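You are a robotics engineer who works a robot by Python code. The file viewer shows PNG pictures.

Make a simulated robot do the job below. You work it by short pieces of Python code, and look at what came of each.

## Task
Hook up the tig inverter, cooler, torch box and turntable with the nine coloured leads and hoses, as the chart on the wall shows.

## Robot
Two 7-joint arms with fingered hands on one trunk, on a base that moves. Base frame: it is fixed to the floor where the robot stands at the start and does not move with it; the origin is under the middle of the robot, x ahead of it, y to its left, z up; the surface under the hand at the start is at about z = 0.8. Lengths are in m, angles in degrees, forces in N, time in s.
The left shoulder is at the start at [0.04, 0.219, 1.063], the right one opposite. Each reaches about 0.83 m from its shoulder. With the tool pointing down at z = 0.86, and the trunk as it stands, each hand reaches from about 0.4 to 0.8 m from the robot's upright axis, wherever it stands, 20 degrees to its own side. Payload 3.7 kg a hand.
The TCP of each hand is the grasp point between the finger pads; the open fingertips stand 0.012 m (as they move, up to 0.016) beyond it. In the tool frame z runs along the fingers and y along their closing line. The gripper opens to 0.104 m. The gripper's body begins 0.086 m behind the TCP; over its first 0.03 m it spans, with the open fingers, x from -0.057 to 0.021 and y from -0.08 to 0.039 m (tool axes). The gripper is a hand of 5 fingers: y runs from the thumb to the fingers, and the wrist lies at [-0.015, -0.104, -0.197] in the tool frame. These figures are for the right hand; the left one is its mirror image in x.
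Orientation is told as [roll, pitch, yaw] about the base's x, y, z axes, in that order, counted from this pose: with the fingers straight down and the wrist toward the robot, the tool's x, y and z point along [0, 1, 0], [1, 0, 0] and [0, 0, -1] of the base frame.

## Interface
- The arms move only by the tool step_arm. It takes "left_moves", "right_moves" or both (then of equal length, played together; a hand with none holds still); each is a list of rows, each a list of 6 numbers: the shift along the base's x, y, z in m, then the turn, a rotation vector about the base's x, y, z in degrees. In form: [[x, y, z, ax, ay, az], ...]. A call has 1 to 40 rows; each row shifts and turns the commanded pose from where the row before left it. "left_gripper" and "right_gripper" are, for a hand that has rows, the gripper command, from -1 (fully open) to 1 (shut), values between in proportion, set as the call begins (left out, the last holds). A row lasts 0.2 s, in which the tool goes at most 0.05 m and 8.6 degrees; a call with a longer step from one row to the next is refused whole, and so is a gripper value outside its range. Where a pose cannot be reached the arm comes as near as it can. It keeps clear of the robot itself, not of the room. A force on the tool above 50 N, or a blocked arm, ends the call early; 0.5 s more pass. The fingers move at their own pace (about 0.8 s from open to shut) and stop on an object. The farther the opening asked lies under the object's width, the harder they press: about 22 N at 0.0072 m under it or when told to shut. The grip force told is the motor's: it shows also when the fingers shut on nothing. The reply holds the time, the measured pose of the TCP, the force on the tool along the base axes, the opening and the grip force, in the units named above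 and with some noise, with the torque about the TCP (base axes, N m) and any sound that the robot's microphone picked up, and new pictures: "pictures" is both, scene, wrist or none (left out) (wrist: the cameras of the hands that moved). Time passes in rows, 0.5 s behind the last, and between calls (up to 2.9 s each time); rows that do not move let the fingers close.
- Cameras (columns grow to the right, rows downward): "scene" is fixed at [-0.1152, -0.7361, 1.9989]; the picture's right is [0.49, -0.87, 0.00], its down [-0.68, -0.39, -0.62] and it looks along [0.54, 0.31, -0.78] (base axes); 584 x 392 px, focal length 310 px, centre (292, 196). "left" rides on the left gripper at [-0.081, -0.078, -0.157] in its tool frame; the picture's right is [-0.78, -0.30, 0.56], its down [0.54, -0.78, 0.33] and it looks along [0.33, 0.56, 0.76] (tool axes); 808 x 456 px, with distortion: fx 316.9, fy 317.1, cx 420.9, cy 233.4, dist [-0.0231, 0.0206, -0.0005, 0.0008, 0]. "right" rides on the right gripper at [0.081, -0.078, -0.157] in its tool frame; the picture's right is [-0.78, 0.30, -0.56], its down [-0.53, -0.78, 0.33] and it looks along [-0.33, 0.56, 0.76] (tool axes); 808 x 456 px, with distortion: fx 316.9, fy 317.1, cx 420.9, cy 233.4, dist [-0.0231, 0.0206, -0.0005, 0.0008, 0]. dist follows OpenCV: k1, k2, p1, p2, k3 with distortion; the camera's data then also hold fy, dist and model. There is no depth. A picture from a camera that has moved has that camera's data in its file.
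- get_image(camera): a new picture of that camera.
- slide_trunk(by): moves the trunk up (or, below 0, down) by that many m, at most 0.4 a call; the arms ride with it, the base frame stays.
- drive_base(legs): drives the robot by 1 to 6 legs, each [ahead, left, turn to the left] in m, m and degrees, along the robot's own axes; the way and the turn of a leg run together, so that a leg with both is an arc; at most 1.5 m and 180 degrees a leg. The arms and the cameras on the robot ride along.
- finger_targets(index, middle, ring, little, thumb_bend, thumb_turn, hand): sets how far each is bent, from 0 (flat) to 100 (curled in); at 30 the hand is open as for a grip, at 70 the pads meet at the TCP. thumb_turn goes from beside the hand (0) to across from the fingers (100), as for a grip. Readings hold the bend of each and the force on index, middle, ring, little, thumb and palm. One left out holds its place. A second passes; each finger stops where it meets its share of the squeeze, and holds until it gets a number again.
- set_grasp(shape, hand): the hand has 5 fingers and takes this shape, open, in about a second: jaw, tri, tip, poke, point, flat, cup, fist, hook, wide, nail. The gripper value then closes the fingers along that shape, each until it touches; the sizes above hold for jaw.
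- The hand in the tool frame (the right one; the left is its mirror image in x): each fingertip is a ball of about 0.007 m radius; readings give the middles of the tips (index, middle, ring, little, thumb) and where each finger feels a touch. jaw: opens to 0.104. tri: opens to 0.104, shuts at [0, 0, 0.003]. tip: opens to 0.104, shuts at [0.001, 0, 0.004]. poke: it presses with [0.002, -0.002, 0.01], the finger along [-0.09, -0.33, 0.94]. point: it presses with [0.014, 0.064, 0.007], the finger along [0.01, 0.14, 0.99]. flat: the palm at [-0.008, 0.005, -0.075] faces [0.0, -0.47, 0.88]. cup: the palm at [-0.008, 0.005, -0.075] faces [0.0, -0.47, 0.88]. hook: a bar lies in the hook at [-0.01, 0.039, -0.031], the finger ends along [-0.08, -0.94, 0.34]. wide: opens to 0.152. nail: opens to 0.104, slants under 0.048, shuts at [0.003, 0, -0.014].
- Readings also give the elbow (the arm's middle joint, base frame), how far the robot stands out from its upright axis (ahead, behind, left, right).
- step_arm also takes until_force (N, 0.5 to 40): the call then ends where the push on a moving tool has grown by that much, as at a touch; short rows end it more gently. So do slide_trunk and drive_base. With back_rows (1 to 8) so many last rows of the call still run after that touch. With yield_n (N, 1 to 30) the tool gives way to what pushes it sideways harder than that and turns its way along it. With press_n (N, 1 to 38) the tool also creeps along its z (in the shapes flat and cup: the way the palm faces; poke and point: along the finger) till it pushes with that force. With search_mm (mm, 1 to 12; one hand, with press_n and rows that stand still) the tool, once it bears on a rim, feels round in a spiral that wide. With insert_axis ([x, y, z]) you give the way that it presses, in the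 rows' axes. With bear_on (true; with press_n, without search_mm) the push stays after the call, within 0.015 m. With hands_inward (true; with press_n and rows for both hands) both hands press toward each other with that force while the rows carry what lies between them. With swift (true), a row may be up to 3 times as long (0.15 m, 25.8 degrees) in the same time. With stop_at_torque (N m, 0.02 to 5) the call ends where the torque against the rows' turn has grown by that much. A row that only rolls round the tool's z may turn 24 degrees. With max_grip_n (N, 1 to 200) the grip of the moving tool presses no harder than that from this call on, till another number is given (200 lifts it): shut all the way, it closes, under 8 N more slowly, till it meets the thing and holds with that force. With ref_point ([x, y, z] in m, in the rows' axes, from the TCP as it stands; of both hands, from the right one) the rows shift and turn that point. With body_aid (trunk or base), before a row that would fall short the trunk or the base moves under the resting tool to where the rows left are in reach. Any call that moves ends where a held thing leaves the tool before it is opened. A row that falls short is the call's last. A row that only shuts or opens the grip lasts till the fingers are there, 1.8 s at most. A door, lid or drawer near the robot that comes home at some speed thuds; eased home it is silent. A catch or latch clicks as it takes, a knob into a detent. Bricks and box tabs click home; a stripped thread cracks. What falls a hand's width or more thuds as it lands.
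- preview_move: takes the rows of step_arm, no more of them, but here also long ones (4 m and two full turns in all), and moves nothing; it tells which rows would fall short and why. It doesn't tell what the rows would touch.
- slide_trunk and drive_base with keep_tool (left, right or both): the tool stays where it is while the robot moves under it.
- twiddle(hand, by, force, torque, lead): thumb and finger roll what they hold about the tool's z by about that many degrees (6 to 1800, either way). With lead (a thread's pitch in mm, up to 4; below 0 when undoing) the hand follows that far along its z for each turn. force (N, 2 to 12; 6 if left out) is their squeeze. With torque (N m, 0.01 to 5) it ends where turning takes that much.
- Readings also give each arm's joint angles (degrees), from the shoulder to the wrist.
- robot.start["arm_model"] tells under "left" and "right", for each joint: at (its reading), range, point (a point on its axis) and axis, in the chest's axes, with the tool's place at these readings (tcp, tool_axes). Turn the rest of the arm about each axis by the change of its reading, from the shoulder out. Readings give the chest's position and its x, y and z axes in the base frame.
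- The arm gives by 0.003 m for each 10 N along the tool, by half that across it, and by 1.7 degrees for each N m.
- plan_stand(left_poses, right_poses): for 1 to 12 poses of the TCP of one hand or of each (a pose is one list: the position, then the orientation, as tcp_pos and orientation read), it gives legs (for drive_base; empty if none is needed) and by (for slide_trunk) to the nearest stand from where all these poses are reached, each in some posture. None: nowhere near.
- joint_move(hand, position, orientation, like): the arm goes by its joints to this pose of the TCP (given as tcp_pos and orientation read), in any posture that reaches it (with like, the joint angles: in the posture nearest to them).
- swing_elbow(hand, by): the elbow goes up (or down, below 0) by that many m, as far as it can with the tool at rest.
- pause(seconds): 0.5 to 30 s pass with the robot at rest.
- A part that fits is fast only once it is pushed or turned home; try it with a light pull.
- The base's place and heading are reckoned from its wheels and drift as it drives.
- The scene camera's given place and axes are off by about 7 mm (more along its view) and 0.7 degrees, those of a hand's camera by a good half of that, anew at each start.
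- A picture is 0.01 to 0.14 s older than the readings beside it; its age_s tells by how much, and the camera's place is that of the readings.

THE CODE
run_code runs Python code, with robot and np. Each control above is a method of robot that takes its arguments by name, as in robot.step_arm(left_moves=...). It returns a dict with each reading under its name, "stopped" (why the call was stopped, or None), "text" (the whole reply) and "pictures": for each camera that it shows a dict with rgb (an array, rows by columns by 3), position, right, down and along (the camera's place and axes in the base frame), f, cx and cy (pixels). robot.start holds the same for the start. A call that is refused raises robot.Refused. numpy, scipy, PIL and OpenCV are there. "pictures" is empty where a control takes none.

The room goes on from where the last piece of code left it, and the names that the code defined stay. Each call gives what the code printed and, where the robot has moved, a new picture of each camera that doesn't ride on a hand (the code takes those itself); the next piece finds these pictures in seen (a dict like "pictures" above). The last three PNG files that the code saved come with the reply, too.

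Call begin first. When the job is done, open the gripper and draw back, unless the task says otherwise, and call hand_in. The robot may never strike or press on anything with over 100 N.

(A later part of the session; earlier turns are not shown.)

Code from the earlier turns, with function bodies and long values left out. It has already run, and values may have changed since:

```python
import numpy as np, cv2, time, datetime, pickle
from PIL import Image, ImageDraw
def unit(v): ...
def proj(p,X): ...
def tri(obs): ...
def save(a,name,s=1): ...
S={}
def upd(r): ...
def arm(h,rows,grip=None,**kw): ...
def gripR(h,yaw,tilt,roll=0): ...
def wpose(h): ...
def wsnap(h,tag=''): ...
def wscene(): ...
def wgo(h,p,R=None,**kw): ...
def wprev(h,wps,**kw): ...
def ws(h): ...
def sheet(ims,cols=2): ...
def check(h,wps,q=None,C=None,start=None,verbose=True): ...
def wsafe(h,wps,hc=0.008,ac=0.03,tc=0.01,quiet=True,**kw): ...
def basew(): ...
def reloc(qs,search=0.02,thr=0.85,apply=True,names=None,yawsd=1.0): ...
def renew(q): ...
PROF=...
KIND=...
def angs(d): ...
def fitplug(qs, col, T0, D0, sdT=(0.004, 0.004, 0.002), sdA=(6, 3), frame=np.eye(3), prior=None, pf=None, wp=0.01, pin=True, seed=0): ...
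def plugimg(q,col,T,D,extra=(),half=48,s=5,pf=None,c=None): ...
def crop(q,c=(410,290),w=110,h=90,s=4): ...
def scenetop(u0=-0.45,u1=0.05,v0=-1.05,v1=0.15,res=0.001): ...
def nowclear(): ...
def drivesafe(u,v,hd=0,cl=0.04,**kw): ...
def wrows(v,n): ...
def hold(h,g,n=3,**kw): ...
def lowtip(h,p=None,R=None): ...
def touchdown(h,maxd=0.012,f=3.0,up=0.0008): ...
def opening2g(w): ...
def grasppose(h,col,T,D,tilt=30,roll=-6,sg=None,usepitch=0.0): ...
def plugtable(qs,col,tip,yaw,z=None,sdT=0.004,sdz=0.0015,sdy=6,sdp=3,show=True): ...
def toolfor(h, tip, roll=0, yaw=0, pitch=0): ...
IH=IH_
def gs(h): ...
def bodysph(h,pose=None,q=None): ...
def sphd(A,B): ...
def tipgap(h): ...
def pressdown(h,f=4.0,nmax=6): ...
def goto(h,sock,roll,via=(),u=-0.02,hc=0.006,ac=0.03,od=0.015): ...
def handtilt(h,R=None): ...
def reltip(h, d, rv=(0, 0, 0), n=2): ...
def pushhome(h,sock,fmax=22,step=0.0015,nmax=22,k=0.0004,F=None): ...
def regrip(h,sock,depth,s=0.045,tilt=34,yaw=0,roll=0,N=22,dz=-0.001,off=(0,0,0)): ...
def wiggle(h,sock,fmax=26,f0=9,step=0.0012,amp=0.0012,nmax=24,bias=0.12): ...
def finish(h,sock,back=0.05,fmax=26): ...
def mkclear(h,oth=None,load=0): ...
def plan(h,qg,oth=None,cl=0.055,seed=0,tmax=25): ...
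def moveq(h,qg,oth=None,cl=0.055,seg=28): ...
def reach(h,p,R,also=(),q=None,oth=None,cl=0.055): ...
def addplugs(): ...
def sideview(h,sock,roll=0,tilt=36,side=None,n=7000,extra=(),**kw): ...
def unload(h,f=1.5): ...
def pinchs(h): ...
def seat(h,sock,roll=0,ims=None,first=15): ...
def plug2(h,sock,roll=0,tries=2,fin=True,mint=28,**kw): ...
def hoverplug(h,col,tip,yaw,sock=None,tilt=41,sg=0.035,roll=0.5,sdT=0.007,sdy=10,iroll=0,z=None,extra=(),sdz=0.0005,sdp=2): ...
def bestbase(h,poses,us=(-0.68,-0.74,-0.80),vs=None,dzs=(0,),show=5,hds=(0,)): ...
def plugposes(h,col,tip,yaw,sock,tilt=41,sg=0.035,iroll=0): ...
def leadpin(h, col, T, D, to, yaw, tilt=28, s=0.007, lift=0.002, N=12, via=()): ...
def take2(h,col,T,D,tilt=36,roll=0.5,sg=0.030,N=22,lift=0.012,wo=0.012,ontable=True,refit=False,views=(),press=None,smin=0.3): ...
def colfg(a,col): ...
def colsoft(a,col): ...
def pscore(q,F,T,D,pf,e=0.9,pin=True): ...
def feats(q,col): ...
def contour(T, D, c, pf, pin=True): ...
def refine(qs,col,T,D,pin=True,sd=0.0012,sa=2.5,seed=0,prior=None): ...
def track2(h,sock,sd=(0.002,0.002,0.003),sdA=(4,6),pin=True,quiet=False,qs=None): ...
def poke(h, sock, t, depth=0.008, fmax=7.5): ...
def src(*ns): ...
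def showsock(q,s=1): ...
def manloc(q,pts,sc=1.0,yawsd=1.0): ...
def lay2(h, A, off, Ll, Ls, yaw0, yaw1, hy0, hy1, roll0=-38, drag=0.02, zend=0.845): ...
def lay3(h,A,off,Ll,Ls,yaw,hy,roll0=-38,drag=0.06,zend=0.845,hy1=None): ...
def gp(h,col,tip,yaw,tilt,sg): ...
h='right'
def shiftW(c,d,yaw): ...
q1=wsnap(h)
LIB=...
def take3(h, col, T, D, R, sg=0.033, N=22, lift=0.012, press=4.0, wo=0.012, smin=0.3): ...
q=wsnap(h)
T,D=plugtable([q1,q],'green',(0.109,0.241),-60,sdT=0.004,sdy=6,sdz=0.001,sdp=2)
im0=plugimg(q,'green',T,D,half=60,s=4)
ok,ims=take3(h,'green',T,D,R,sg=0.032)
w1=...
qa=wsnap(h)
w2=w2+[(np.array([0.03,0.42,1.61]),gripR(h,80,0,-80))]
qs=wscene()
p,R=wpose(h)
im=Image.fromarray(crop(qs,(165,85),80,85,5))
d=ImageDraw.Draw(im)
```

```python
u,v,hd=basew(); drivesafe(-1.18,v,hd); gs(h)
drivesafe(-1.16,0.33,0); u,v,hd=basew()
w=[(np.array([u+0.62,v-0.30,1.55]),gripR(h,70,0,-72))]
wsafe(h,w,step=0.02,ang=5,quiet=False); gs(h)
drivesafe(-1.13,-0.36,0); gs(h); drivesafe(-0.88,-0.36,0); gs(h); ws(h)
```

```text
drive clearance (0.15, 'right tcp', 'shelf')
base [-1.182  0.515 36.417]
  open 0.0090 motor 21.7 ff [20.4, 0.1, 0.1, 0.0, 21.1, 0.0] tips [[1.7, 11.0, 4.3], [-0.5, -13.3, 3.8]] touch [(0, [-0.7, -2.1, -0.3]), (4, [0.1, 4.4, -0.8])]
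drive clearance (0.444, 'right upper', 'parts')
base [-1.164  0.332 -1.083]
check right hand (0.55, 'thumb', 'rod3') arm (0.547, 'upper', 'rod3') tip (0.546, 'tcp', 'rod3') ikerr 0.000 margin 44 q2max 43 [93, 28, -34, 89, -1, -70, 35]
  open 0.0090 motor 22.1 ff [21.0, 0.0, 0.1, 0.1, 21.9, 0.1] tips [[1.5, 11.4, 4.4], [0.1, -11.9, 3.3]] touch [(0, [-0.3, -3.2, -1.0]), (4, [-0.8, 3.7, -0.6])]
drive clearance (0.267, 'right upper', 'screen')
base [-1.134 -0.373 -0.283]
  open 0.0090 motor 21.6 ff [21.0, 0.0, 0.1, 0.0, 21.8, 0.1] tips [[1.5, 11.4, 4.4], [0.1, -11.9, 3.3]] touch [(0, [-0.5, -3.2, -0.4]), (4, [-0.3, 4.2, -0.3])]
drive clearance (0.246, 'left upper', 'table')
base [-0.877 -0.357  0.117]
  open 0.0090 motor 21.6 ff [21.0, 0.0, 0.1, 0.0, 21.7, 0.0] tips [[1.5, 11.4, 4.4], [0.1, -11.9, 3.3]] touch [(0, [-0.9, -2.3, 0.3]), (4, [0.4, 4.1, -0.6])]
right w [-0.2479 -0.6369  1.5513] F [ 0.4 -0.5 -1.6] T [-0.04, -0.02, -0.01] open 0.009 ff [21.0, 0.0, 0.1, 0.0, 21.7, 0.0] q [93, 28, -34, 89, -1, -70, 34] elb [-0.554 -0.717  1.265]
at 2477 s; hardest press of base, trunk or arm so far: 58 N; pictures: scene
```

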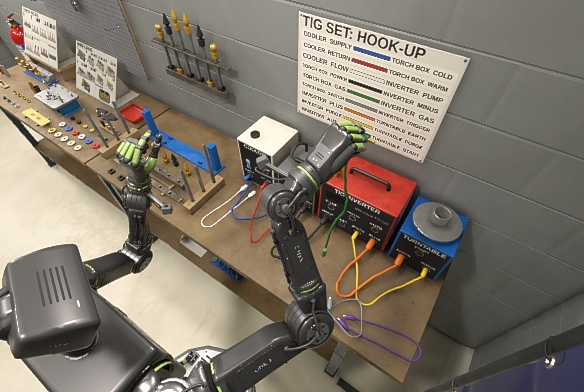

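```python
moveq('left',[18,25,-30,112,30,-50,88]); ql=wsnap('left'); save(showsock(ql),'b.png',1.5)
```

```text
way [[28, 20, -17, 121, 5, 0, 50], [18, 25, -30, 112, 30, -50, 88]]
left w [-0.3664 -0.3218  0.9676] F [ 0.2  0.9 -0.3] T [-0.03, -0.02, 0.0] open 0.0264 ff [0.0, 0.0, 0.0, 0.0, 0.1, 0.1] q [16, 23, -27, 113, 31, -51, 84] elb [-0.741 -0.023  0.955]
at 2489 s; hardest press of base, trunk or arm so far: 58 N; pictures: scene, b.png
```

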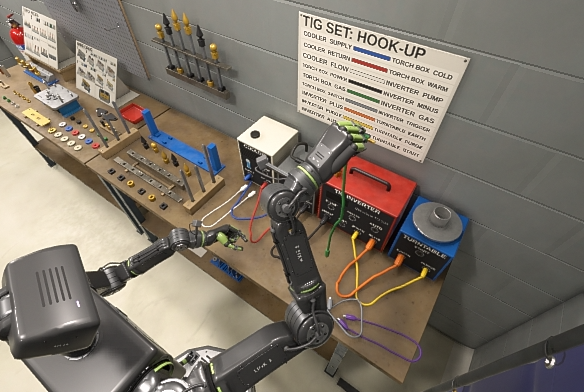

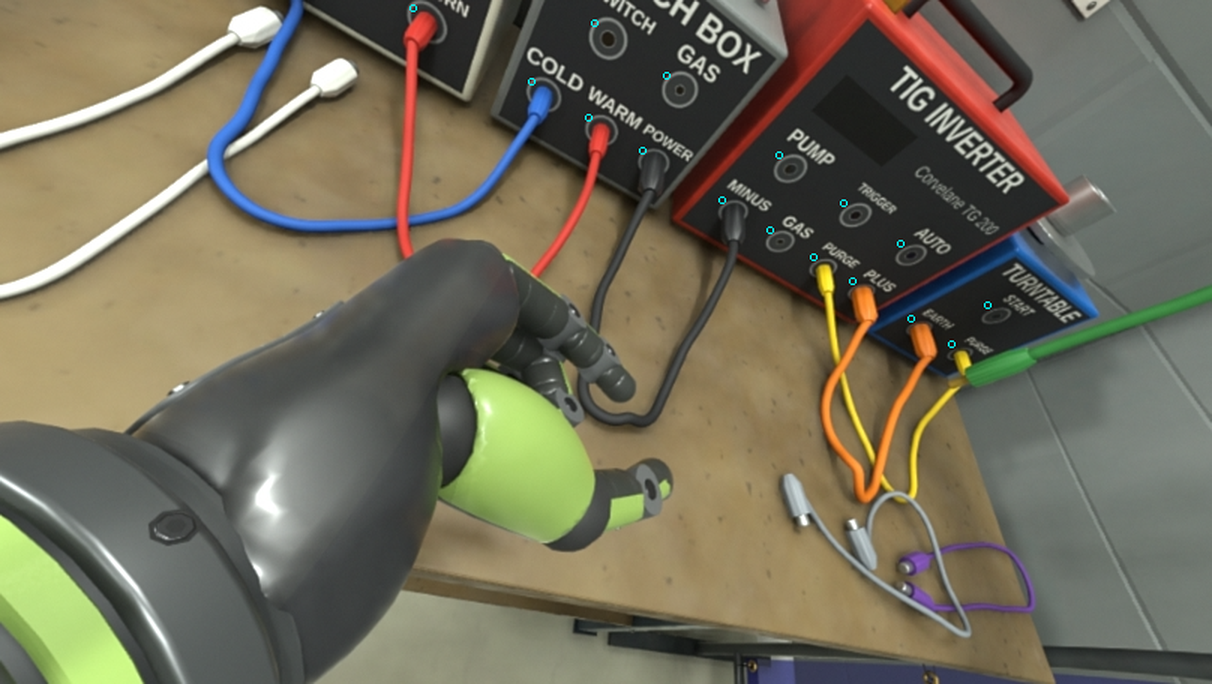

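```python
manloc(ql,dict(SWITCH=(608,38),TGAS=(679,89),PUMP=(790,168),TRIGGER=(855,214),AUTO=(911,254),IGAS=(780,241),START=(996,315)),1.5)
ql=renew(ql); x=reloc([ql],search=0.008); print(basew())
wsafe(h,[(np.array([-0.16,-0.60,1.46]),gripR(h,82,0,-65))],step=0.012,quiet=False); upd(robot.pause(seconds=3))
ql=wsnap('left'); qs=wscene(); p,R=wpose(h); X0=p+[0.0,0.02,-0.58]
c1=proj(qs,X0).round(); c2=proj(ql,X0).round(); print(c1,c2)
save(sheet([crop(qs,c1,40,40,8),crop(ql,c2,80,80,4)],2),'a.png'); ws('right'); save(wsnap(h)['rgb'],'b.png')
```

```text
manloc [-0.0096 -0.0142 -0.2018  0.0005] 0.2841885591951723
reloc n=3 rms 0.02 px  du -0.1 dv 0.0 mm yaw -0.17 dz -0.3 ['PUMP', 'SWITCH', 'TGAS']
(np.float64(-0.8678719325242349), np.float64(-0.3483943446972774), np.float64(0.4910896266171439))
check right hand (0.38, 'knuck', 'chart') arm (0.283, 'upper', 'screen') tip (0.344, 'tcp', 'chart') ikerr 0.000 margin 46 q2max 28 [85, 27, -34, 81, 6, -57, 35]
[327. 251.] [555. 236.]
right w [-0.1608 -0.5999  1.4616] F [ 0.8 -0.2 -1.4] T [0.02, 0.0, 0.02] open 0.0083 ff [20.7, 0.0, 0.0, 0.1, 21.5, 0.0] q [85, 26, -33, 81, 5, -57, 35] elb [-0.533 -0.699  1.222]
at 2496 s; hardest press of base, trunk or arm so far: 58 N; pictures: scene, a.png, b.png
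```

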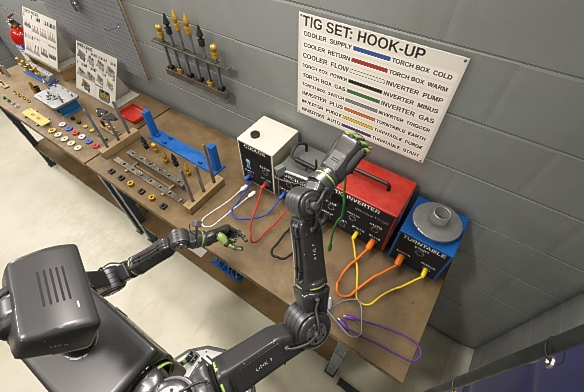

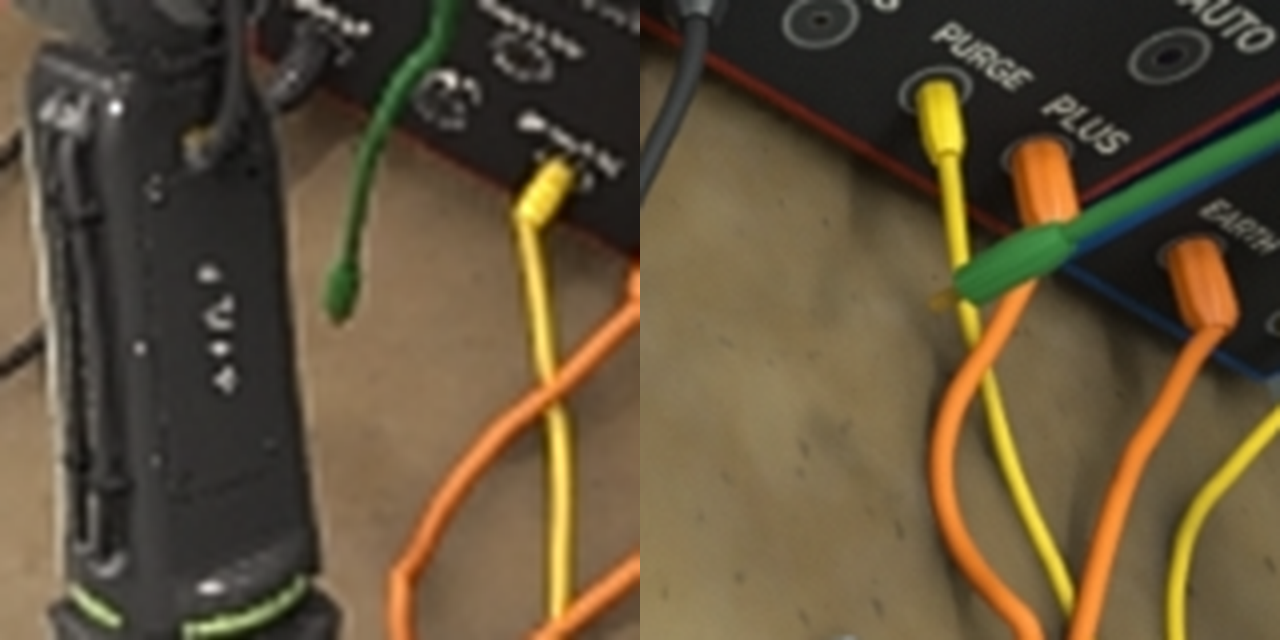

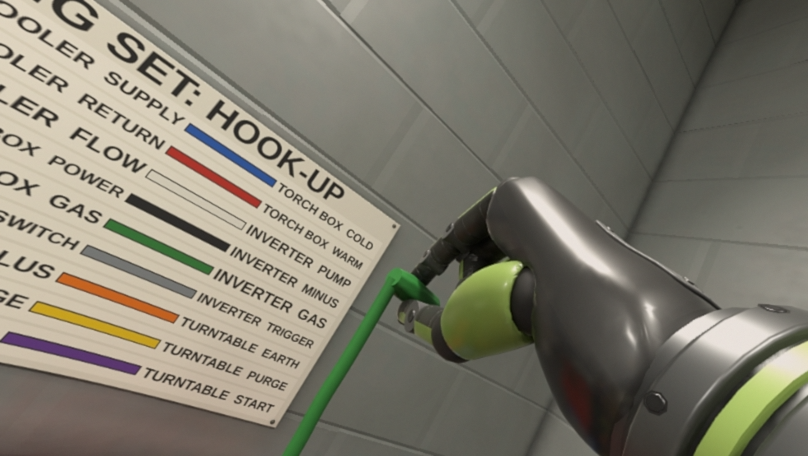

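```python
X,e=tri([(qs,(c1[0]-40+338/8,c1[1]-40+328/8)),(ql,(c2[0]-80+(935-640)/4,c2[1]-80+303/4))]); off=X-p; print(X.round(3),off.round(3),e)
L=-off[2]; A=np.array([-0.035,-0.575]); P0=np.r_[A-off[:2],0.803+L]
prof=[(0,0.012),(0.02,-0.004),(0.07,-0.025),(0.14,-0.055),(0.22,-0.10),(0.29,-0.16),(0.34,-0.22),(0.375,-0.28)]
W=[(P0+[-s,0,dz],gripR(h,85+s*30,0,-62+(-dz)*95)) for s,dz in prof]
for p_,R_ in W: print(p_.round(3))
c=check(h,W); print([round(sphd(bodysph(h,x,c['q']),bodysph('left')),3) for x in W])
wsafe(h,[(W[0][0]+[0,0,0.01],W[0][1])],step=0.006); upd(robot.pause(seconds=2))
wsafe(h,W[:5],step=0.012); qa=wsnap('left'); gs(h)
save(crop(qa,(560,270),150,130,3),'a.png')
```

```text
[-0.148 -0.584  0.869] [ 0.013  0.016 -0.593] [array([ 0.1, -0.9]), array([-0.1,  2.3])]
[-0.048 -0.591  1.408]
[-0.068 -0.591  1.392]
[-0.118 -0.591  1.371]
[-0.188 -0.591  1.341]
[-0.268 -0.591  1.296]
[-0.338 -0.591  1.236]
[-0.388 -0.591  1.176]
[-0.423 -0.591  1.116]
check right hand (0.266, 'curl', 'chart') arm (0.132, 'upper', 'screen') tip (0.232, 'tcp', 'chart') ikerr 0.018 margin 1 q2max 65 [14, 65, -8, 143, 27, -64, 51]
[0.329, 0.33, 0.334, 0.325, 0.306, 0.3, 0.291, 0.264]
  open 0.0097 motor 21.9 ff [21.4, 0.0, 0.0, 0.0, 21.9, 0.1] tips [[0.6, 10.9, 2.8], [-0.4, -12.7, 3.6]] touch [(0, [-0.2, -3.5, 0.0]), (4, [1.1, 4.3, -0.8])]
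at 2508 s; hardest press of base, trunk or arm so far: 58 N; pictures: scene, a.png
```

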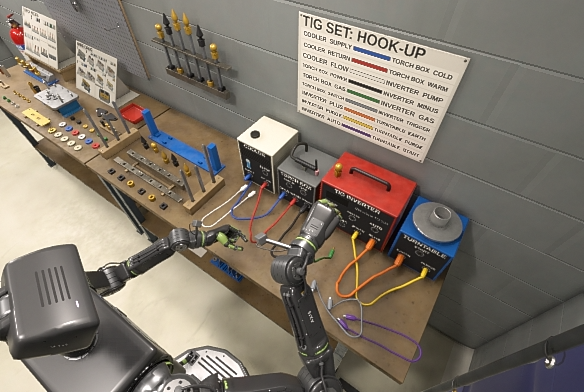

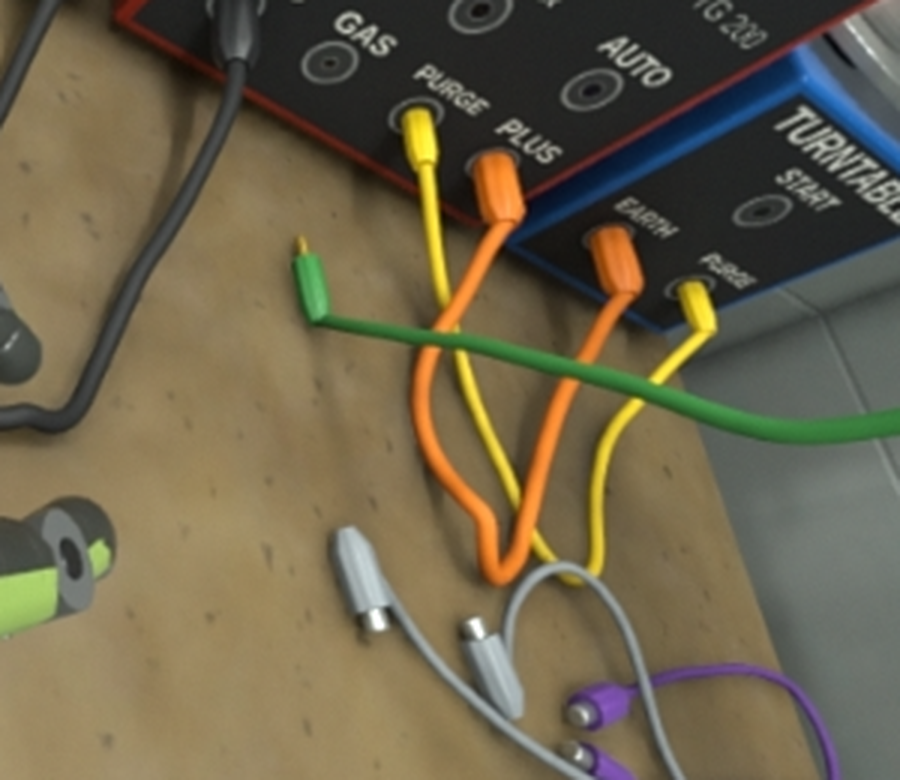

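```python
moveq('left',[10,40,-5,122,30,-50,85])
W=[(np.array([-0.33,-0.56,1.21]),gripR(h,100,-3,-38)),(np.array([-0.375,-0.50,1.09]),gripR(h,120,-8,-22)),(np.array([-0.385,-0.40,0.97]),gripR(h,150,-15,-8)),(np.array([-0.36,-0.29,0.88]),gripR(h,180,-22,0)),(np.array([-0.34,-0.25,0.845]),gripR(h,190,-22,0))]
c=check(h,W); print([round(sphd(bodysph(h,x,c['q']),bodysph('left')),3) for x in W],wprev(h,W))
```

```text
way [[10, 40, -5, 122, 30, -50, 85]]
left w [-0.3337 -0.1086  1.065 ] F [ 0.5  0.1 -0.1] T [0.04, 0.02, -0.03] open 0.0264 ff [0.0, 0.1, 0.0, 0.0, 0.0, 0.0] q [10, 41, -5, 122, 31, -50, 85] elb [-0.777  0.081  1.005]
check right hand (0.072, 'thumb', 'table') arm (0.177, 'upper', 'screen') tip (0.034, 'tcp', 'table') ikerr 0.000 margin 13 q2max 52 [56, 9, -73, 69, 71, -47, -59]
[0.353, 0.334, 0.23, 0.149, 0.138] True
at 2510 s; hardest press of base, trunk or arm so far: 58 N; pictures: scene
```

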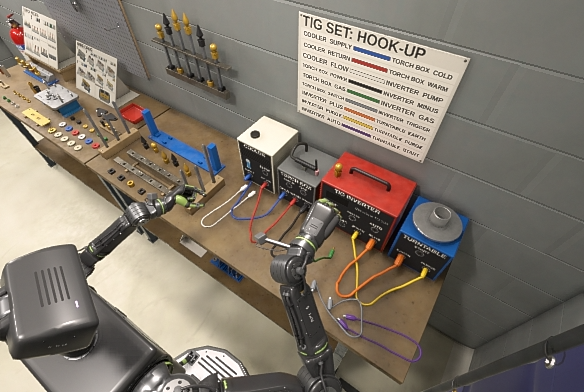

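```python
wsafe(h,W[:3],step=0.014,ang=5); qa=wsnap('left'); gs(h)
wsafe(h,W[3:],step=0.012,ang=5); gs(h); ws(h); qb=wsnap(h); qc=wsnap('left')
save(sheet([qa['rgb'],qb['rgb'],qc['rgb']],2),'a.png')
```

```text
open 0.0102 motor 10.1 ff [9.9, 0.0, 0.0, 0.0, 9.8, 0.0] tips [[1.0, 11.5, 3.9], [-0.4, -12.7, 3.6]] touch [(0, [0.1, -3.8, -0.6]), (4, [0.9, 5.2, 0.0])]
  open 0.0090 motor 10.3 ff [9.3, 0.0, 0.0, 0.0, 9.3, 0.1] tips [[0.6, 13.0, 3.9], [-0.4, -12.7, 3.6]] touch [(0, [-1.0, -5.2, -0.3]), (4, [1.1, 6.2, -0.9])]
right w [-0.3403 -0.2499  0.8428] F [ 0.5  0.4 -1.4] T [-0.04, 0.02, -0.01] open 0.009 ff [9.3, 0.0, 0.0, 0.0, 9.3, 0.1] q [55, 9, -72, 69, 70, -47, -58] elb [-0.563 -0.598  1.062]
at 2523 s; hardest press of base, trunk or arm so far: 58 N; pictures: scene, a.png
```

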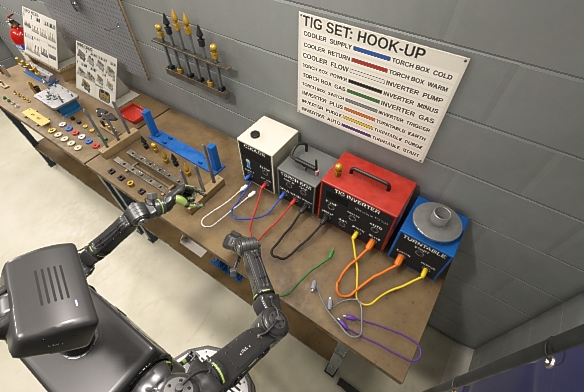

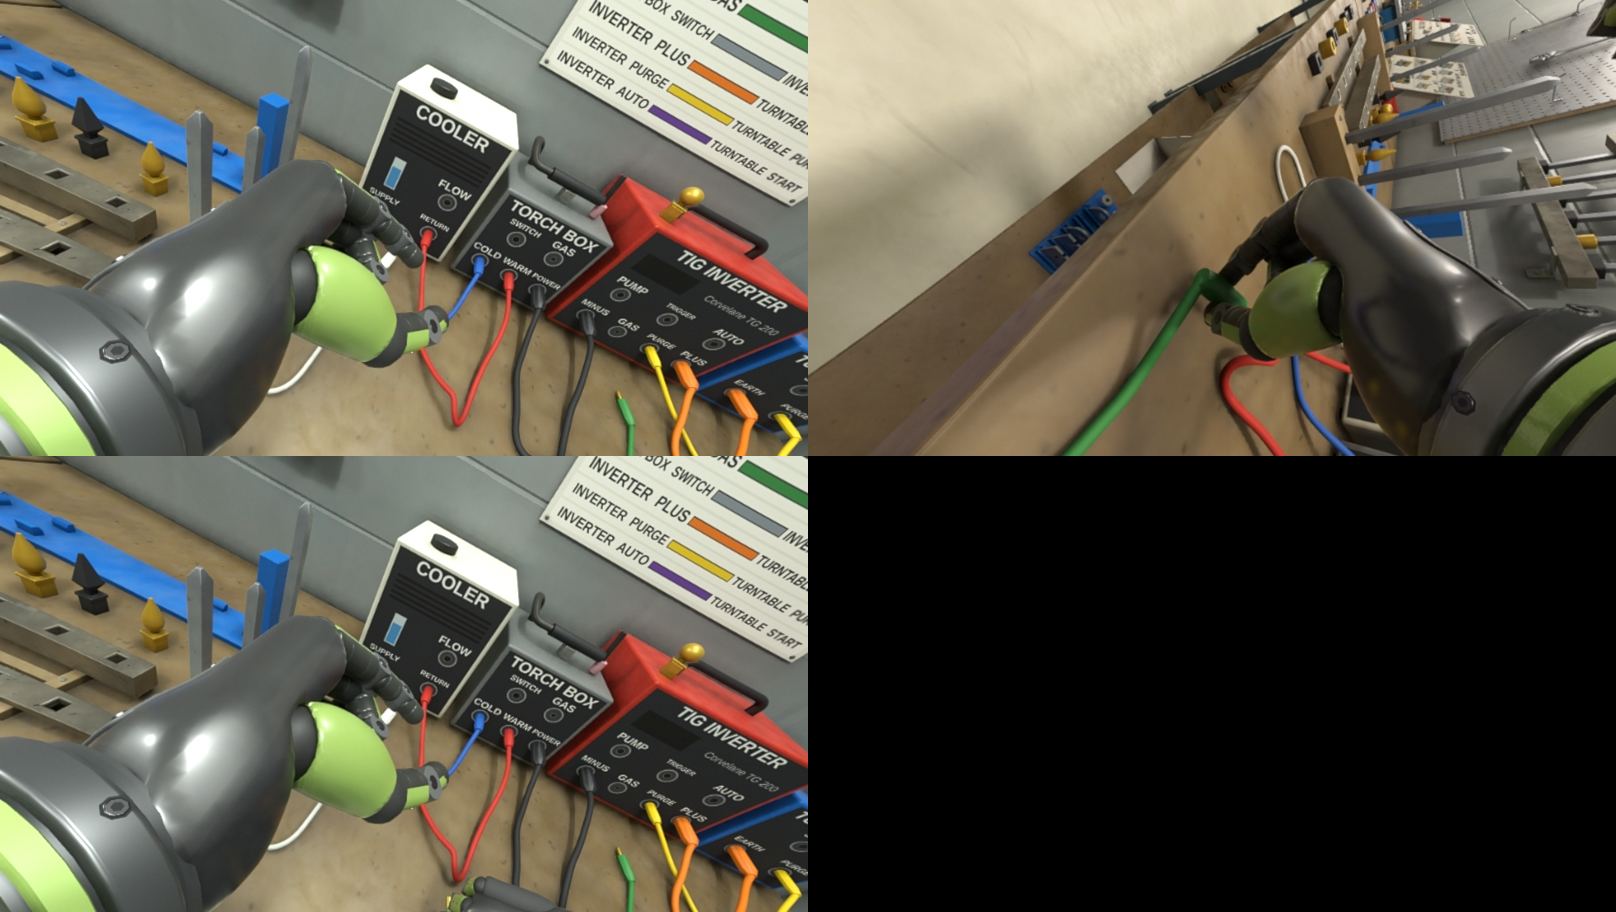

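```python
R=gripR(h,170,-22,0); wsafe(h,[(np.array([-0.34,-0.275,0.83]),R),(np.array([-0.34,-0.275,0.82]),R)],step=0.006,tc=-1); touchdown(h,0.012,f=2.0,up=0)
hold(h,opening2g(0.028),3); p,R=wpose(h); wgo(h,p+[0,0,0.06],R,step=0.012); qb=wsnap(h); save(qb['rgb'],'b.png')
ps=plugposes(h,'green',(-0.06,-0.565),5,'IGAS',sg=0.035)
o=bestbase(h,ps,us=(-0.68,-0.74),vs=np.arange(-0.45,-0.14,0.05),dzs=(0,))
```

```text
STOPPED: stopped in row 8 (right hand): the force on the tool changed by as much as was asked; the commanded pose now lies on the row's line, as far along as the tool got
touch True tips low [0.8045 0.8664 0.8068]
   54.6 base -0.68 -0.15 dz 0.00 hd 0 margin 32 arm 0.083 trunk 0.041 [17, 14, 5, 88, -21, -64, 97]
   51.4 base -0.68 -0.20 dz 0.00 hd 0 margin 27 arm 0.083 trunk 0.026 [16, 10, 1, 91, -27, -68, 100]
   44.7 base -0.68 -0.25 dz 0.00 hd 0 margin 23 arm 0.083 trunk 0.013 [16, 6, -4, 92, -32, -72, 104]
   38.3 base -0.68 -0.30 dz 0.00 hd 0 margin 19 arm 0.083 trunk 0.001 [17, 2, -9, 92, -37, -75, 108]
   32.0 base -0.68 -0.35 dz 0.00 hd 0 margin 15 arm 0.083 trunk -0.009 [18, -2, -15, 90, -41, -78, 113]
at 2532 s; hardest press of base, trunk or arm so far: 58 N; pictures: scene, b.png
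```

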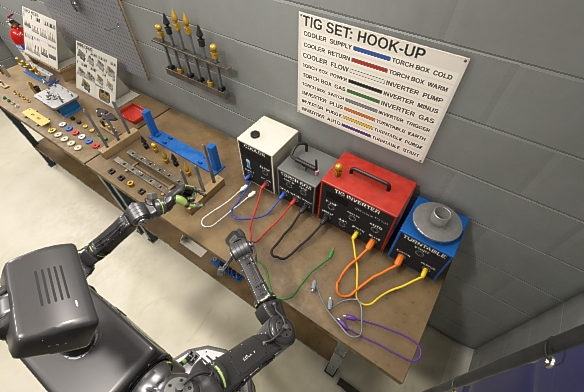

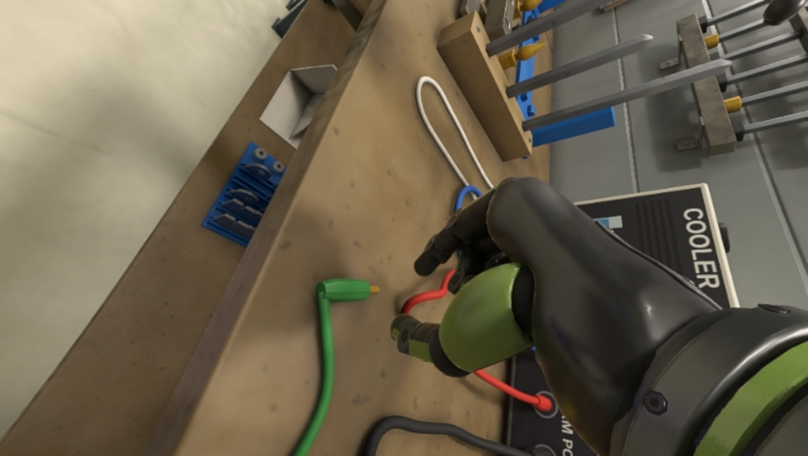

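```python
moveq(h,[30,28,-28,110,5,-70,65]); moveq('left',[14,8,-30,120,0,-25,45])
drivesafe(-0.86,-0.20,0); drivesafe(-0.68,-0.20,0); print(nowclear())
T,D,q=hoverplug(h,'green',(-0.06,-0.565),5,'IGAS',sg=0.035,sdT=0.012,sdy=15)
```

```text
way [[30, 28, -28, 110, 5, -70, 65]]
right w [-0.2662 -0.5233  1.005 ] F [ 0.  -0.2  0.9] T [0.0, -0.01, -0.01] open 0.0281 ff [0.1, 0.0, 0.1, 0.1, 0.0, 0.0] q [30, 27, -27, 109, 5, -70, 63] elb [-0.662 -0.7    0.995]
   way [[14, 8, -30, 120, 0, -25, 45]]
left w [-0.3646 -0.3744  1.1208] F [ 0.3  0.8 -0.6] T [0.02, 0.02, -0.04] open 0.0264 ff [0.0, 0.0, 0.0, 0.0, 0.1, 0.0] q [17, 14, -34, 120, -10, -25, 60] elb [-0.723 -0.065  0.944]
drive clearance (0.185, 'right tcp', 'table')
base [-0.862 -0.197  0.591]
drive clearance (0.063, 'right tcp', 'torch')
base [-0.682 -0.202 -0.009]
{'left': ((0.099, 'upper', 'parts'), (0.125, 'wrist', 'rod3')), 'right': ((0.147, 'upper', 'table'), (0.075, 'knuck', 'inv'))}
   q [18, 16, -5, 95, -21, -76, 104] margin 30 arm 0.083 other 0.148 trunk 0.044
   way [[23, 22, -17, 104, -6, -74, 83], [18, 16, -5, 95, -21, -76, 104]]
right w [-0.0971 -0.5667  0.9013] F [-0.2  0.3  0.6] T [0.01, -0.01, 0.01] open 0.0281 ff [0.1, 0.1, 0.0, 0.0, 0.0, 0.1] q [18, 16, -6, 96, -21, -76, 104] elb [-0.526 -0.511  0.951]
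reloc n=3 rms 0.01 px  du 2.6 dv 3.7 mm yaw 0.26 dz -1.2 ['AUTO', 'IGAS', 'TRIGGER']
green tip [-0.0916 -0.5675  0.8084] yaw 10.8 pitch 0.6 score 0.59
at 2551 s; hardest press of base, trunk or arm so far: 58 N; pictures: scene, a.png
```

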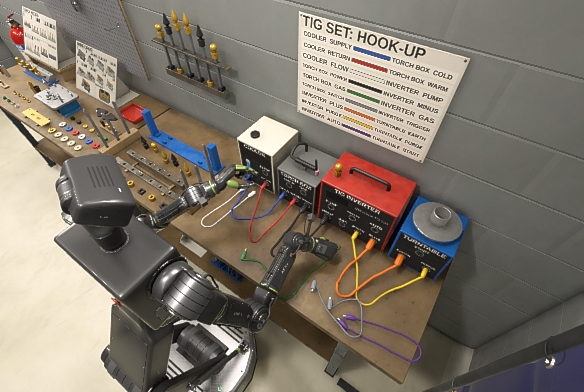

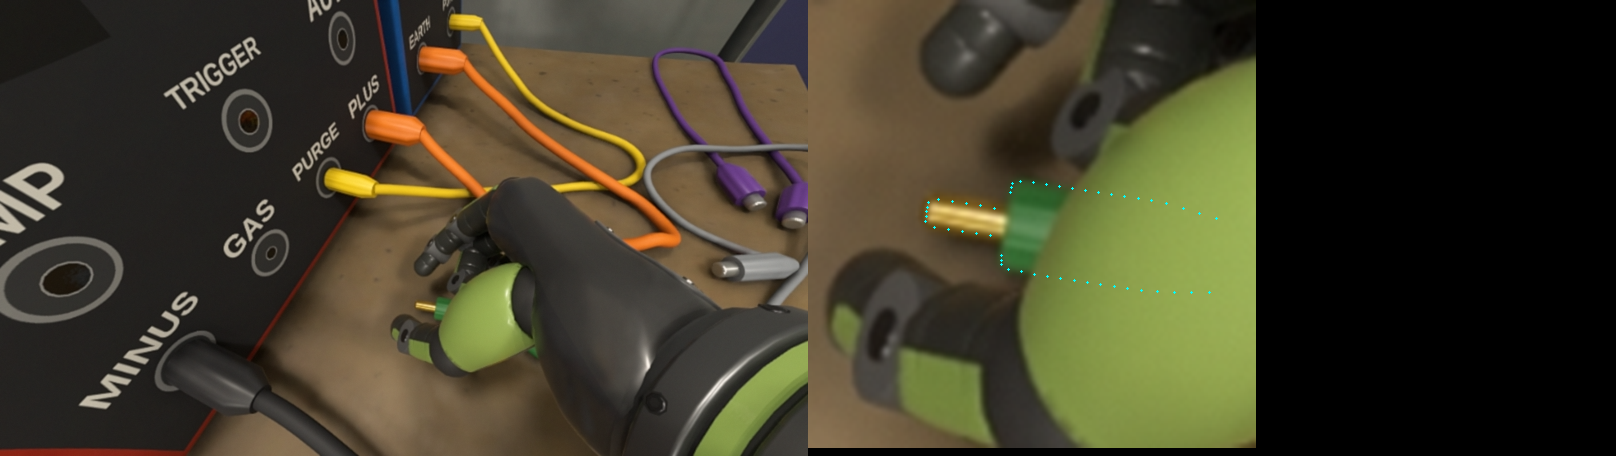

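```python
def rehover(h,col,T,D,tilt=41,sg=0.035,up=0.035,**kw):
    G,R=grasppose(h,col,T,D,tilt,0.5,sg); wsafe(h,[(G+[0,0,up]-R[:,1]*[1,1,0]*0.012-D*0.008,R)],step=0.012); q=wsnap(h)
    T,D=plugtable([q],col,T[:2],angs(D)[0],sdT=0.004,sdy=8,sdz=0.0005,sdp=2,**kw); return T,D,plugimg(q,col,T,D,half=48,s=4)
T,D,im0=rehover(h,'green',T,D)
ok,ims=take2(h,'green',T,D,tilt=41,sg=0.035,N=22); print(ok); save(sheet([im0]+ims,3),'a.png')
```

```text
green tip [-0.0917 -0.5686  0.8087] yaw 10.1 pitch 1.0 score 1.11
   centring 0.3 mm, s off -1.4, fit 1.08
STOPPED: stopped in row 8 (right hand): the force on the tool changed by as much as was asked; the commanded pose now lies on the row's line, as far along as the tool got
touch True tips low [0.8027 0.8355 0.804 ]
   pressed 4.9 N [3.2, 0.0, 0.0, 0.0, 2.6, 0.0] [0.8036 0.8051]
  open 0.0095 motor 22.5 ff [25.7, 0.0, 0.0, 0.0, 22.4, 0.1] tips [[0.5, 10.8, 3.4], [0.8, -12.4, 2.9]] touch [(0, [-0.5, -2.5, 1.5]), (4, [-0.2, 2.7, 0.0])]
   gap 23.2 mm F [-0.39, 0.28, 5.37]
  open 0.0096 motor 9.6 ff [9.1, 0.1, 0.0, 0.0, 9.1, 0.1] tips [[1.7, 11.9, 4.1], [0.2, -13.9, 2.8]] touch [(0, [-0.3, -5.7, 0.2]), (4, [0.6, 3.5, -0.1])]
inhand [ 0.0272 -0.0033  0.0272] tilt 40.9 skew -4.1 moved mm [ 1.7 -3.8 -0.3] score 0.94 gaps [12.7 42.2 13.2] s [35.4 83.  35.6] | world tip [-0.0949 -0.5656  0.8189] yaw 14.4 pitch -0.4
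True
at 2566 s; hardest press of base, trunk or arm so far: 58 N; pictures: scene, a.png
```

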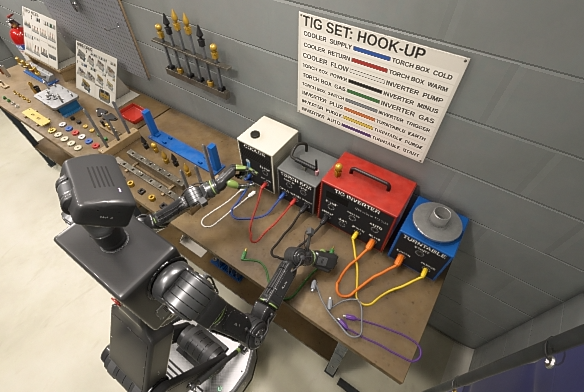

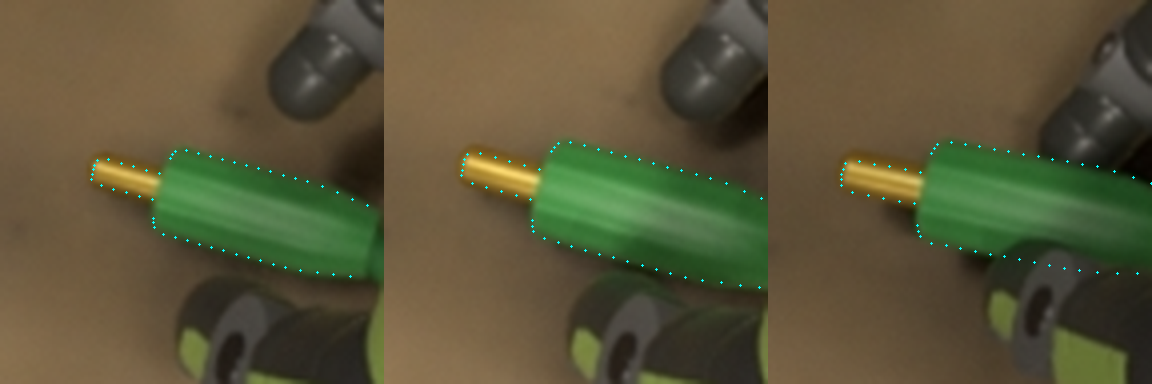

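```python
w=[toolfor(h,(-0.085,-0.56,0.85),yaw=8),toolfor(h,(-0.045,-0.5496,0.861),yaw=0)]
wsafe(h,w,step=0.01,ang=4,quiet=False); gs(h)
sideview(h,'IGAS',tilt=39,az=(18,42),el=(0,35))
t=goto(h,'IGAS',0,u=-0.018); save(sheet([t['qs'][0]['rgb'],t['qs'][1]['rgb']],1),'b.png'); save(t['im'],'a.png')
```

```text
check right hand (0.037, 'knuck', 'table') arm (0.105, 'fore', 'table') tip (0.027, 'tcp', 'table') ikerr 0.000 margin 31 q2max 16 [22, 8, -8, 83, -34, -76, 115]
  open 0.0101 motor 9.9 ff [9.3, 0.1, 0.0, 0.1, 9.3, 0.0] tips [[1.7, 11.9, 4.1], [2.7, -14.3, 3.3]] touch [(0, [-0.5, -5.2, -0.4]), (4, [-1.9, 6.0, 0.0])]
   side -35.7 d 0.38 el 14 az 42 [644. 136.] cl 0.047 0.074 tcp [-0.07 -0.32  0.99] [38, 8, -56, 81, -40, -13, 31]
   side -36.9 d 0.39 el 18 az 41 [652.  85.] cl 0.030 0.066 tcp [-0.06 -0.28  0.96] [42, 11, -59, 83, -20, -29, 36]
   side -38.3 d 0.37 el 16 az 23 [561. 317.] cl 0.032 0.061 tcp [-0.14 -0.39  0.87] [50, 4, -78, 69, -138, 35, 7]
   way [[38, 8, -56, 81, -40, -13, 31]]
left w [-0.0748 -0.3179  0.9928] F [ 0.  -0.2 -0.1] T [0.03, -0.01, 0.01] open 0.0264 ff [0.0, 0.1, 0.1, 0.0, 0.1, 0.0] q [36, 8, -54, 82, -39, -12, 29] elb [-0.444  0.04   0.988]
   end posture [37, 9, -14, 61, -32, -70, 123] err 0.000 margin 32 clear (0.024, 'thumb', 'p_MINUS') (0.108, 'fore', 'inv') other 0.036
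  off mm [-17.5  -0.   -0.2] yaw -0.3 pitch 2.4 fit 0.91 0.40 moved 1.6 pinch 1.2 rings 1.00 1.00 (1.5 1.1 mm) tilt 39/41
   end clearance (0.027, 'thumb', 'p_MINUS')
at 2575 s; hardest press of base, trunk or arm so far: 58 N; pictures: scene, b.png, a.png
```

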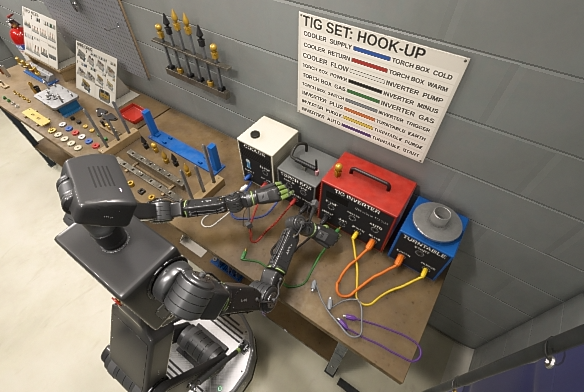

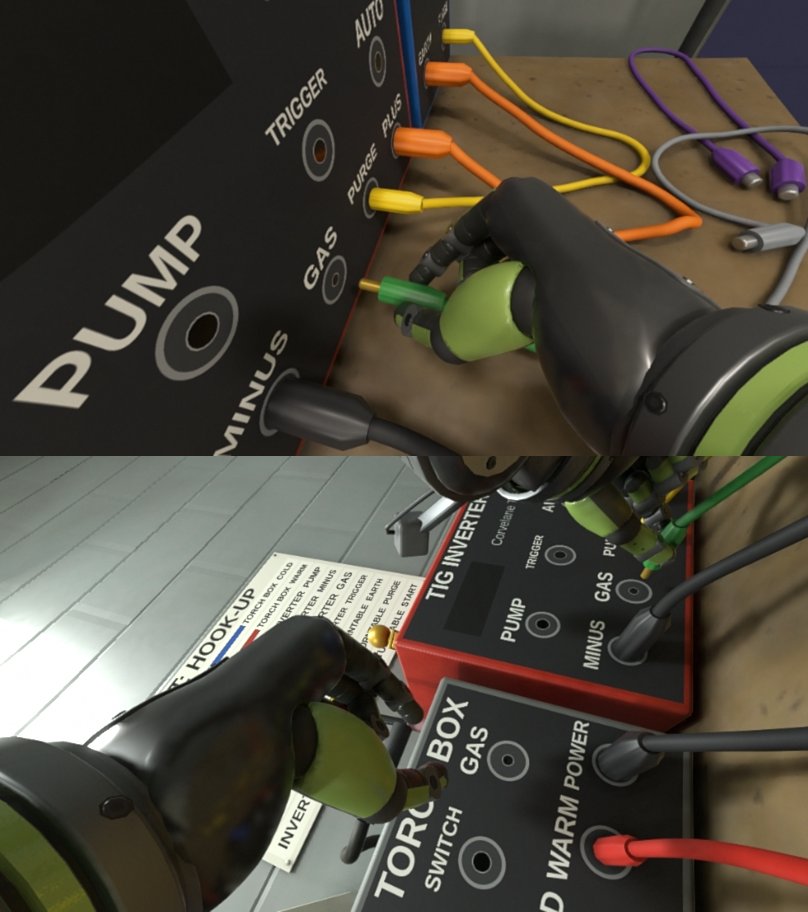

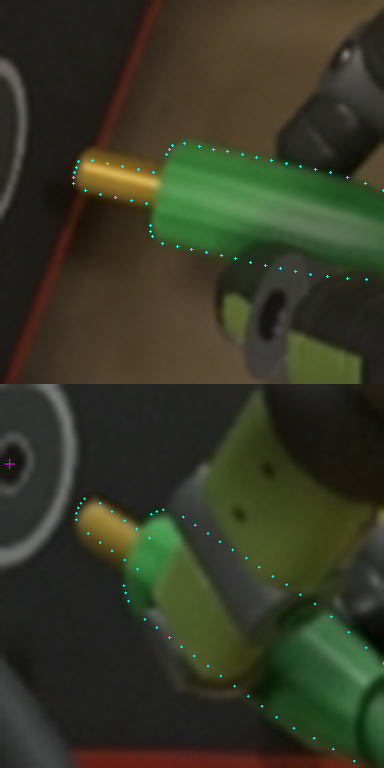

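```python
ok=plug2(h,'IGAS',0,mint=30,turns=2,n=6,atol=3); print(ok)
```

```text
off mm [-17.5  -0.2  -0.2] yaw -0.4 pitch 2.5 fit 0.91 0.40 moved 0.1 pinch 1.2 rings 1.00 1.00 (1.4 1.0 mm) tilt 38/41
  off mm [-4.6 -0.6 -0.5] yaw -0.3 pitch 2.4 fit 0.91 0.39 moved 0.6 pinch 1.7 rings 0.98 0.94 (1.2 1.0 mm) tilt 39/41
  off mm [-5.  -0.6 -0.1] yaw 0.1 pitch 2.8 fit 0.92 0.40 moved 0.8 pinch 1.2 rings 0.97 0.95 (1.1 1.1 mm) tilt 38/41
  off mm [ 0.1  0.  -0. ] yaw 1.6 pitch -0.1 fit 0.84 0.31 moved 1.9 pinch 0.3 rings 0.92 0.97 (1.6 1.4 mm) tilt 41/40
   poke -1.0:-0.2 0.5:-1.8 2.0:-4.8 2.8:-5.4 4.3:-7.3 5.8:-10.8 lever [0.1 1.8] lat [0. 0.]
  off mm [-7.2 -5.8  2.8] yaw -9.8 pitch 1.1 fit 0.83 0.35 moved 6.5 pinch 1.7 rings 1.00 0.95 (0.6 1.2 mm) tilt 40/41
  off mm [-7.7  4.5 -0.7] yaw 6.0 pitch 0.0 fit 0.94 0.42 moved 4.7 pinch 0.9 rings 0.96 0.95 (0.9 1.0 mm) tilt 40/40
  off mm [-8.   2.4 -1.1] yaw 4.1 pitch -0.6 fit 0.96 0.41 moved 2.6 pinch 0.4 rings 1.00 0.94 (0.4 1.2 mm) tilt 40/40
  off mm [-5.7  0.   0.1] yaw 4.6 pitch -0.2 fit 0.96 0.42 moved 1.7 pinch 1.2 rings 0.98 0.94 (1.4 1.2 mm) tilt 40/40
  off mm [10.4  0.5  0.2] yaw 2.3 pitch 0.2 fit 0.76 0.28 moved 3.8 pinch 0.8 rings 0.85 0.80 (1.2 1.3 mm) tilt 39/40
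   poke -1.0:-2.1 0.5:-0.5 2.0:-1.1 2.8:-2.0 3.6:-2.0 5.1:-3.4 6.6:-3.5 8.1:-2.7 9.6:-3.8 11.1:-5.9 12.6:-8.3 lever [ 3.  -0.1] lat [0.4 0.3]
push 11.9:[-9, 1, 0] 12.3:[-10, 0, 1] 15.6:[-7, -1, 0]heard: snap lat mm [0.5 0.5]
pull (u mm, N) [(14.5, -2.7), (14.0, 0.2), (13.9, 3.7)]
DONE 11 IGAS
True
at 2612 s; hardest press of base, trunk or arm so far: 58 N; pictures: scene, a.png
```

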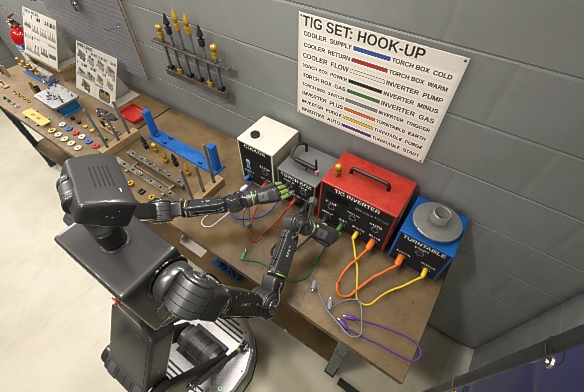

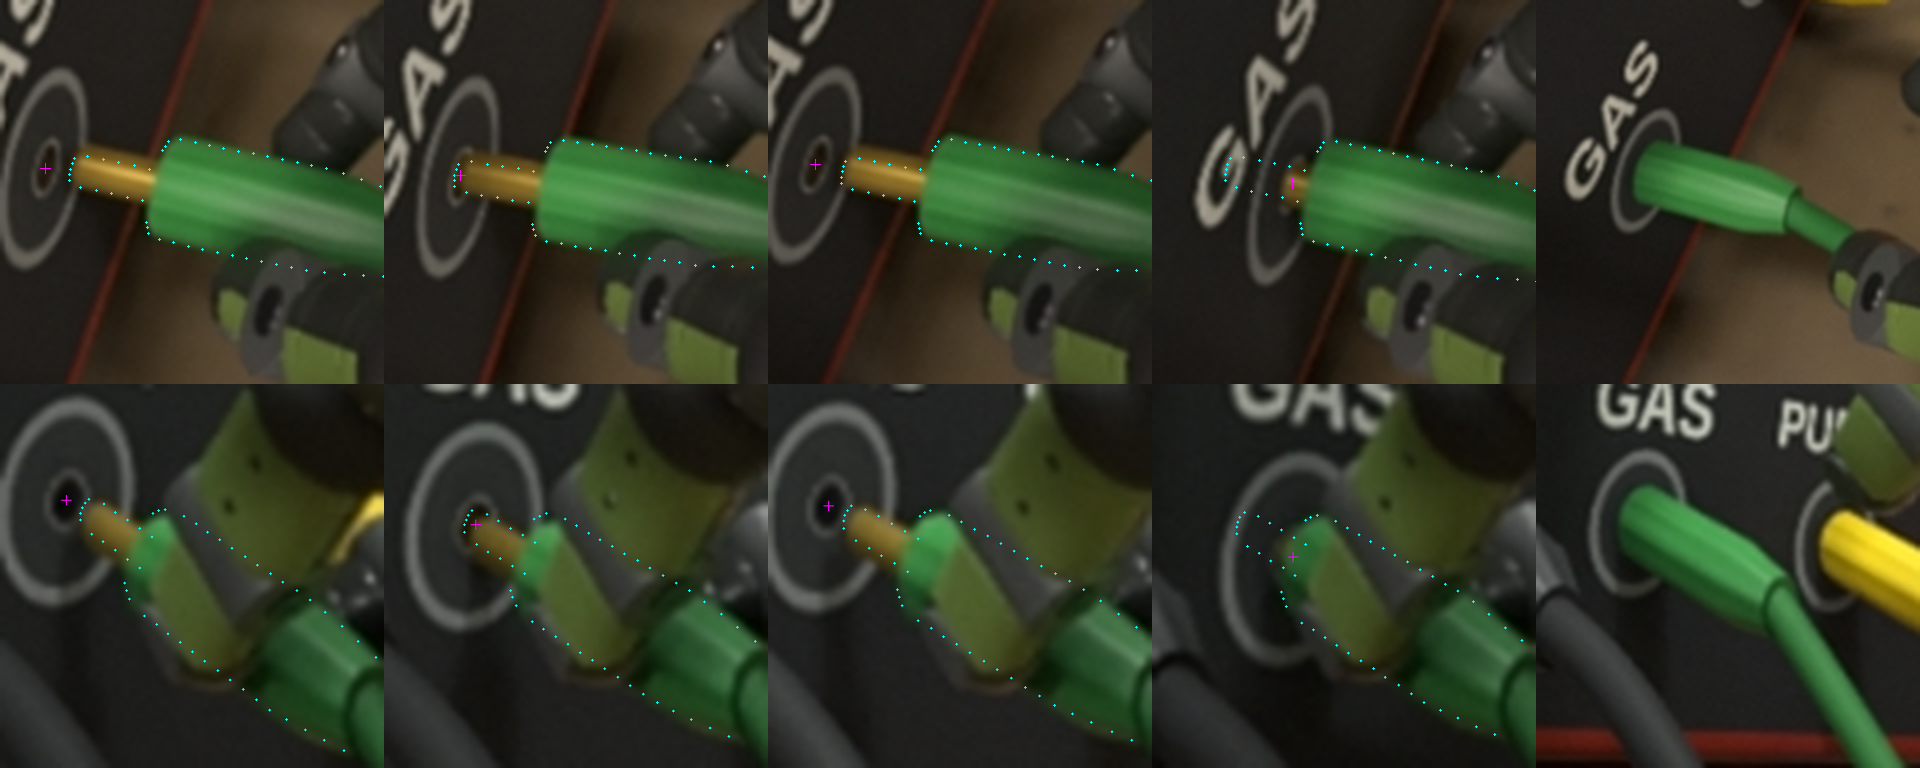

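```python
p,R=wpose(h); wsafe(h,[(p+[-0.03,0,0.06],R)],step=0.02)
moveq('left',[14,8,-30,120,0,-25,45]); moveq(h,[28,40,-25,112,5,-75,70])
save(scenetop(-0.45,0.05,-1.05,0.15),'a.png')
```

```text
way [[14, 8, -30, 120, 0, -25, 45]]
left w [-0.1808 -0.2381  1.1225] F [ 0.7 -0.1  0.4] T [-0.04, 0.01, -0.01] open 0.0264 ff [0.1, 0.0, 0.1, 0.0, 0.0, 0.1] q [17, 13, -34, 120, -9, -26, 59] elb [-0.535  0.078  0.944]
   way [[28, 40, -25, 112, 5, -75, 70]]
right w [-0.1049 -0.5017  1.0069] F [-0.7  0.3  0.5] T [-0.03, 0.02, -0.02] open 0.0269 ff [0.1, 0.1, 0.0, 0.0, 0.0, 0.0] q [28, 38, -23, 112, 4, -76, 68] elb [-0.512 -0.613  1.017]
at 2620 s; hardest press of base, trunk or arm so far: 58 N; pictures: scene, a.png
```

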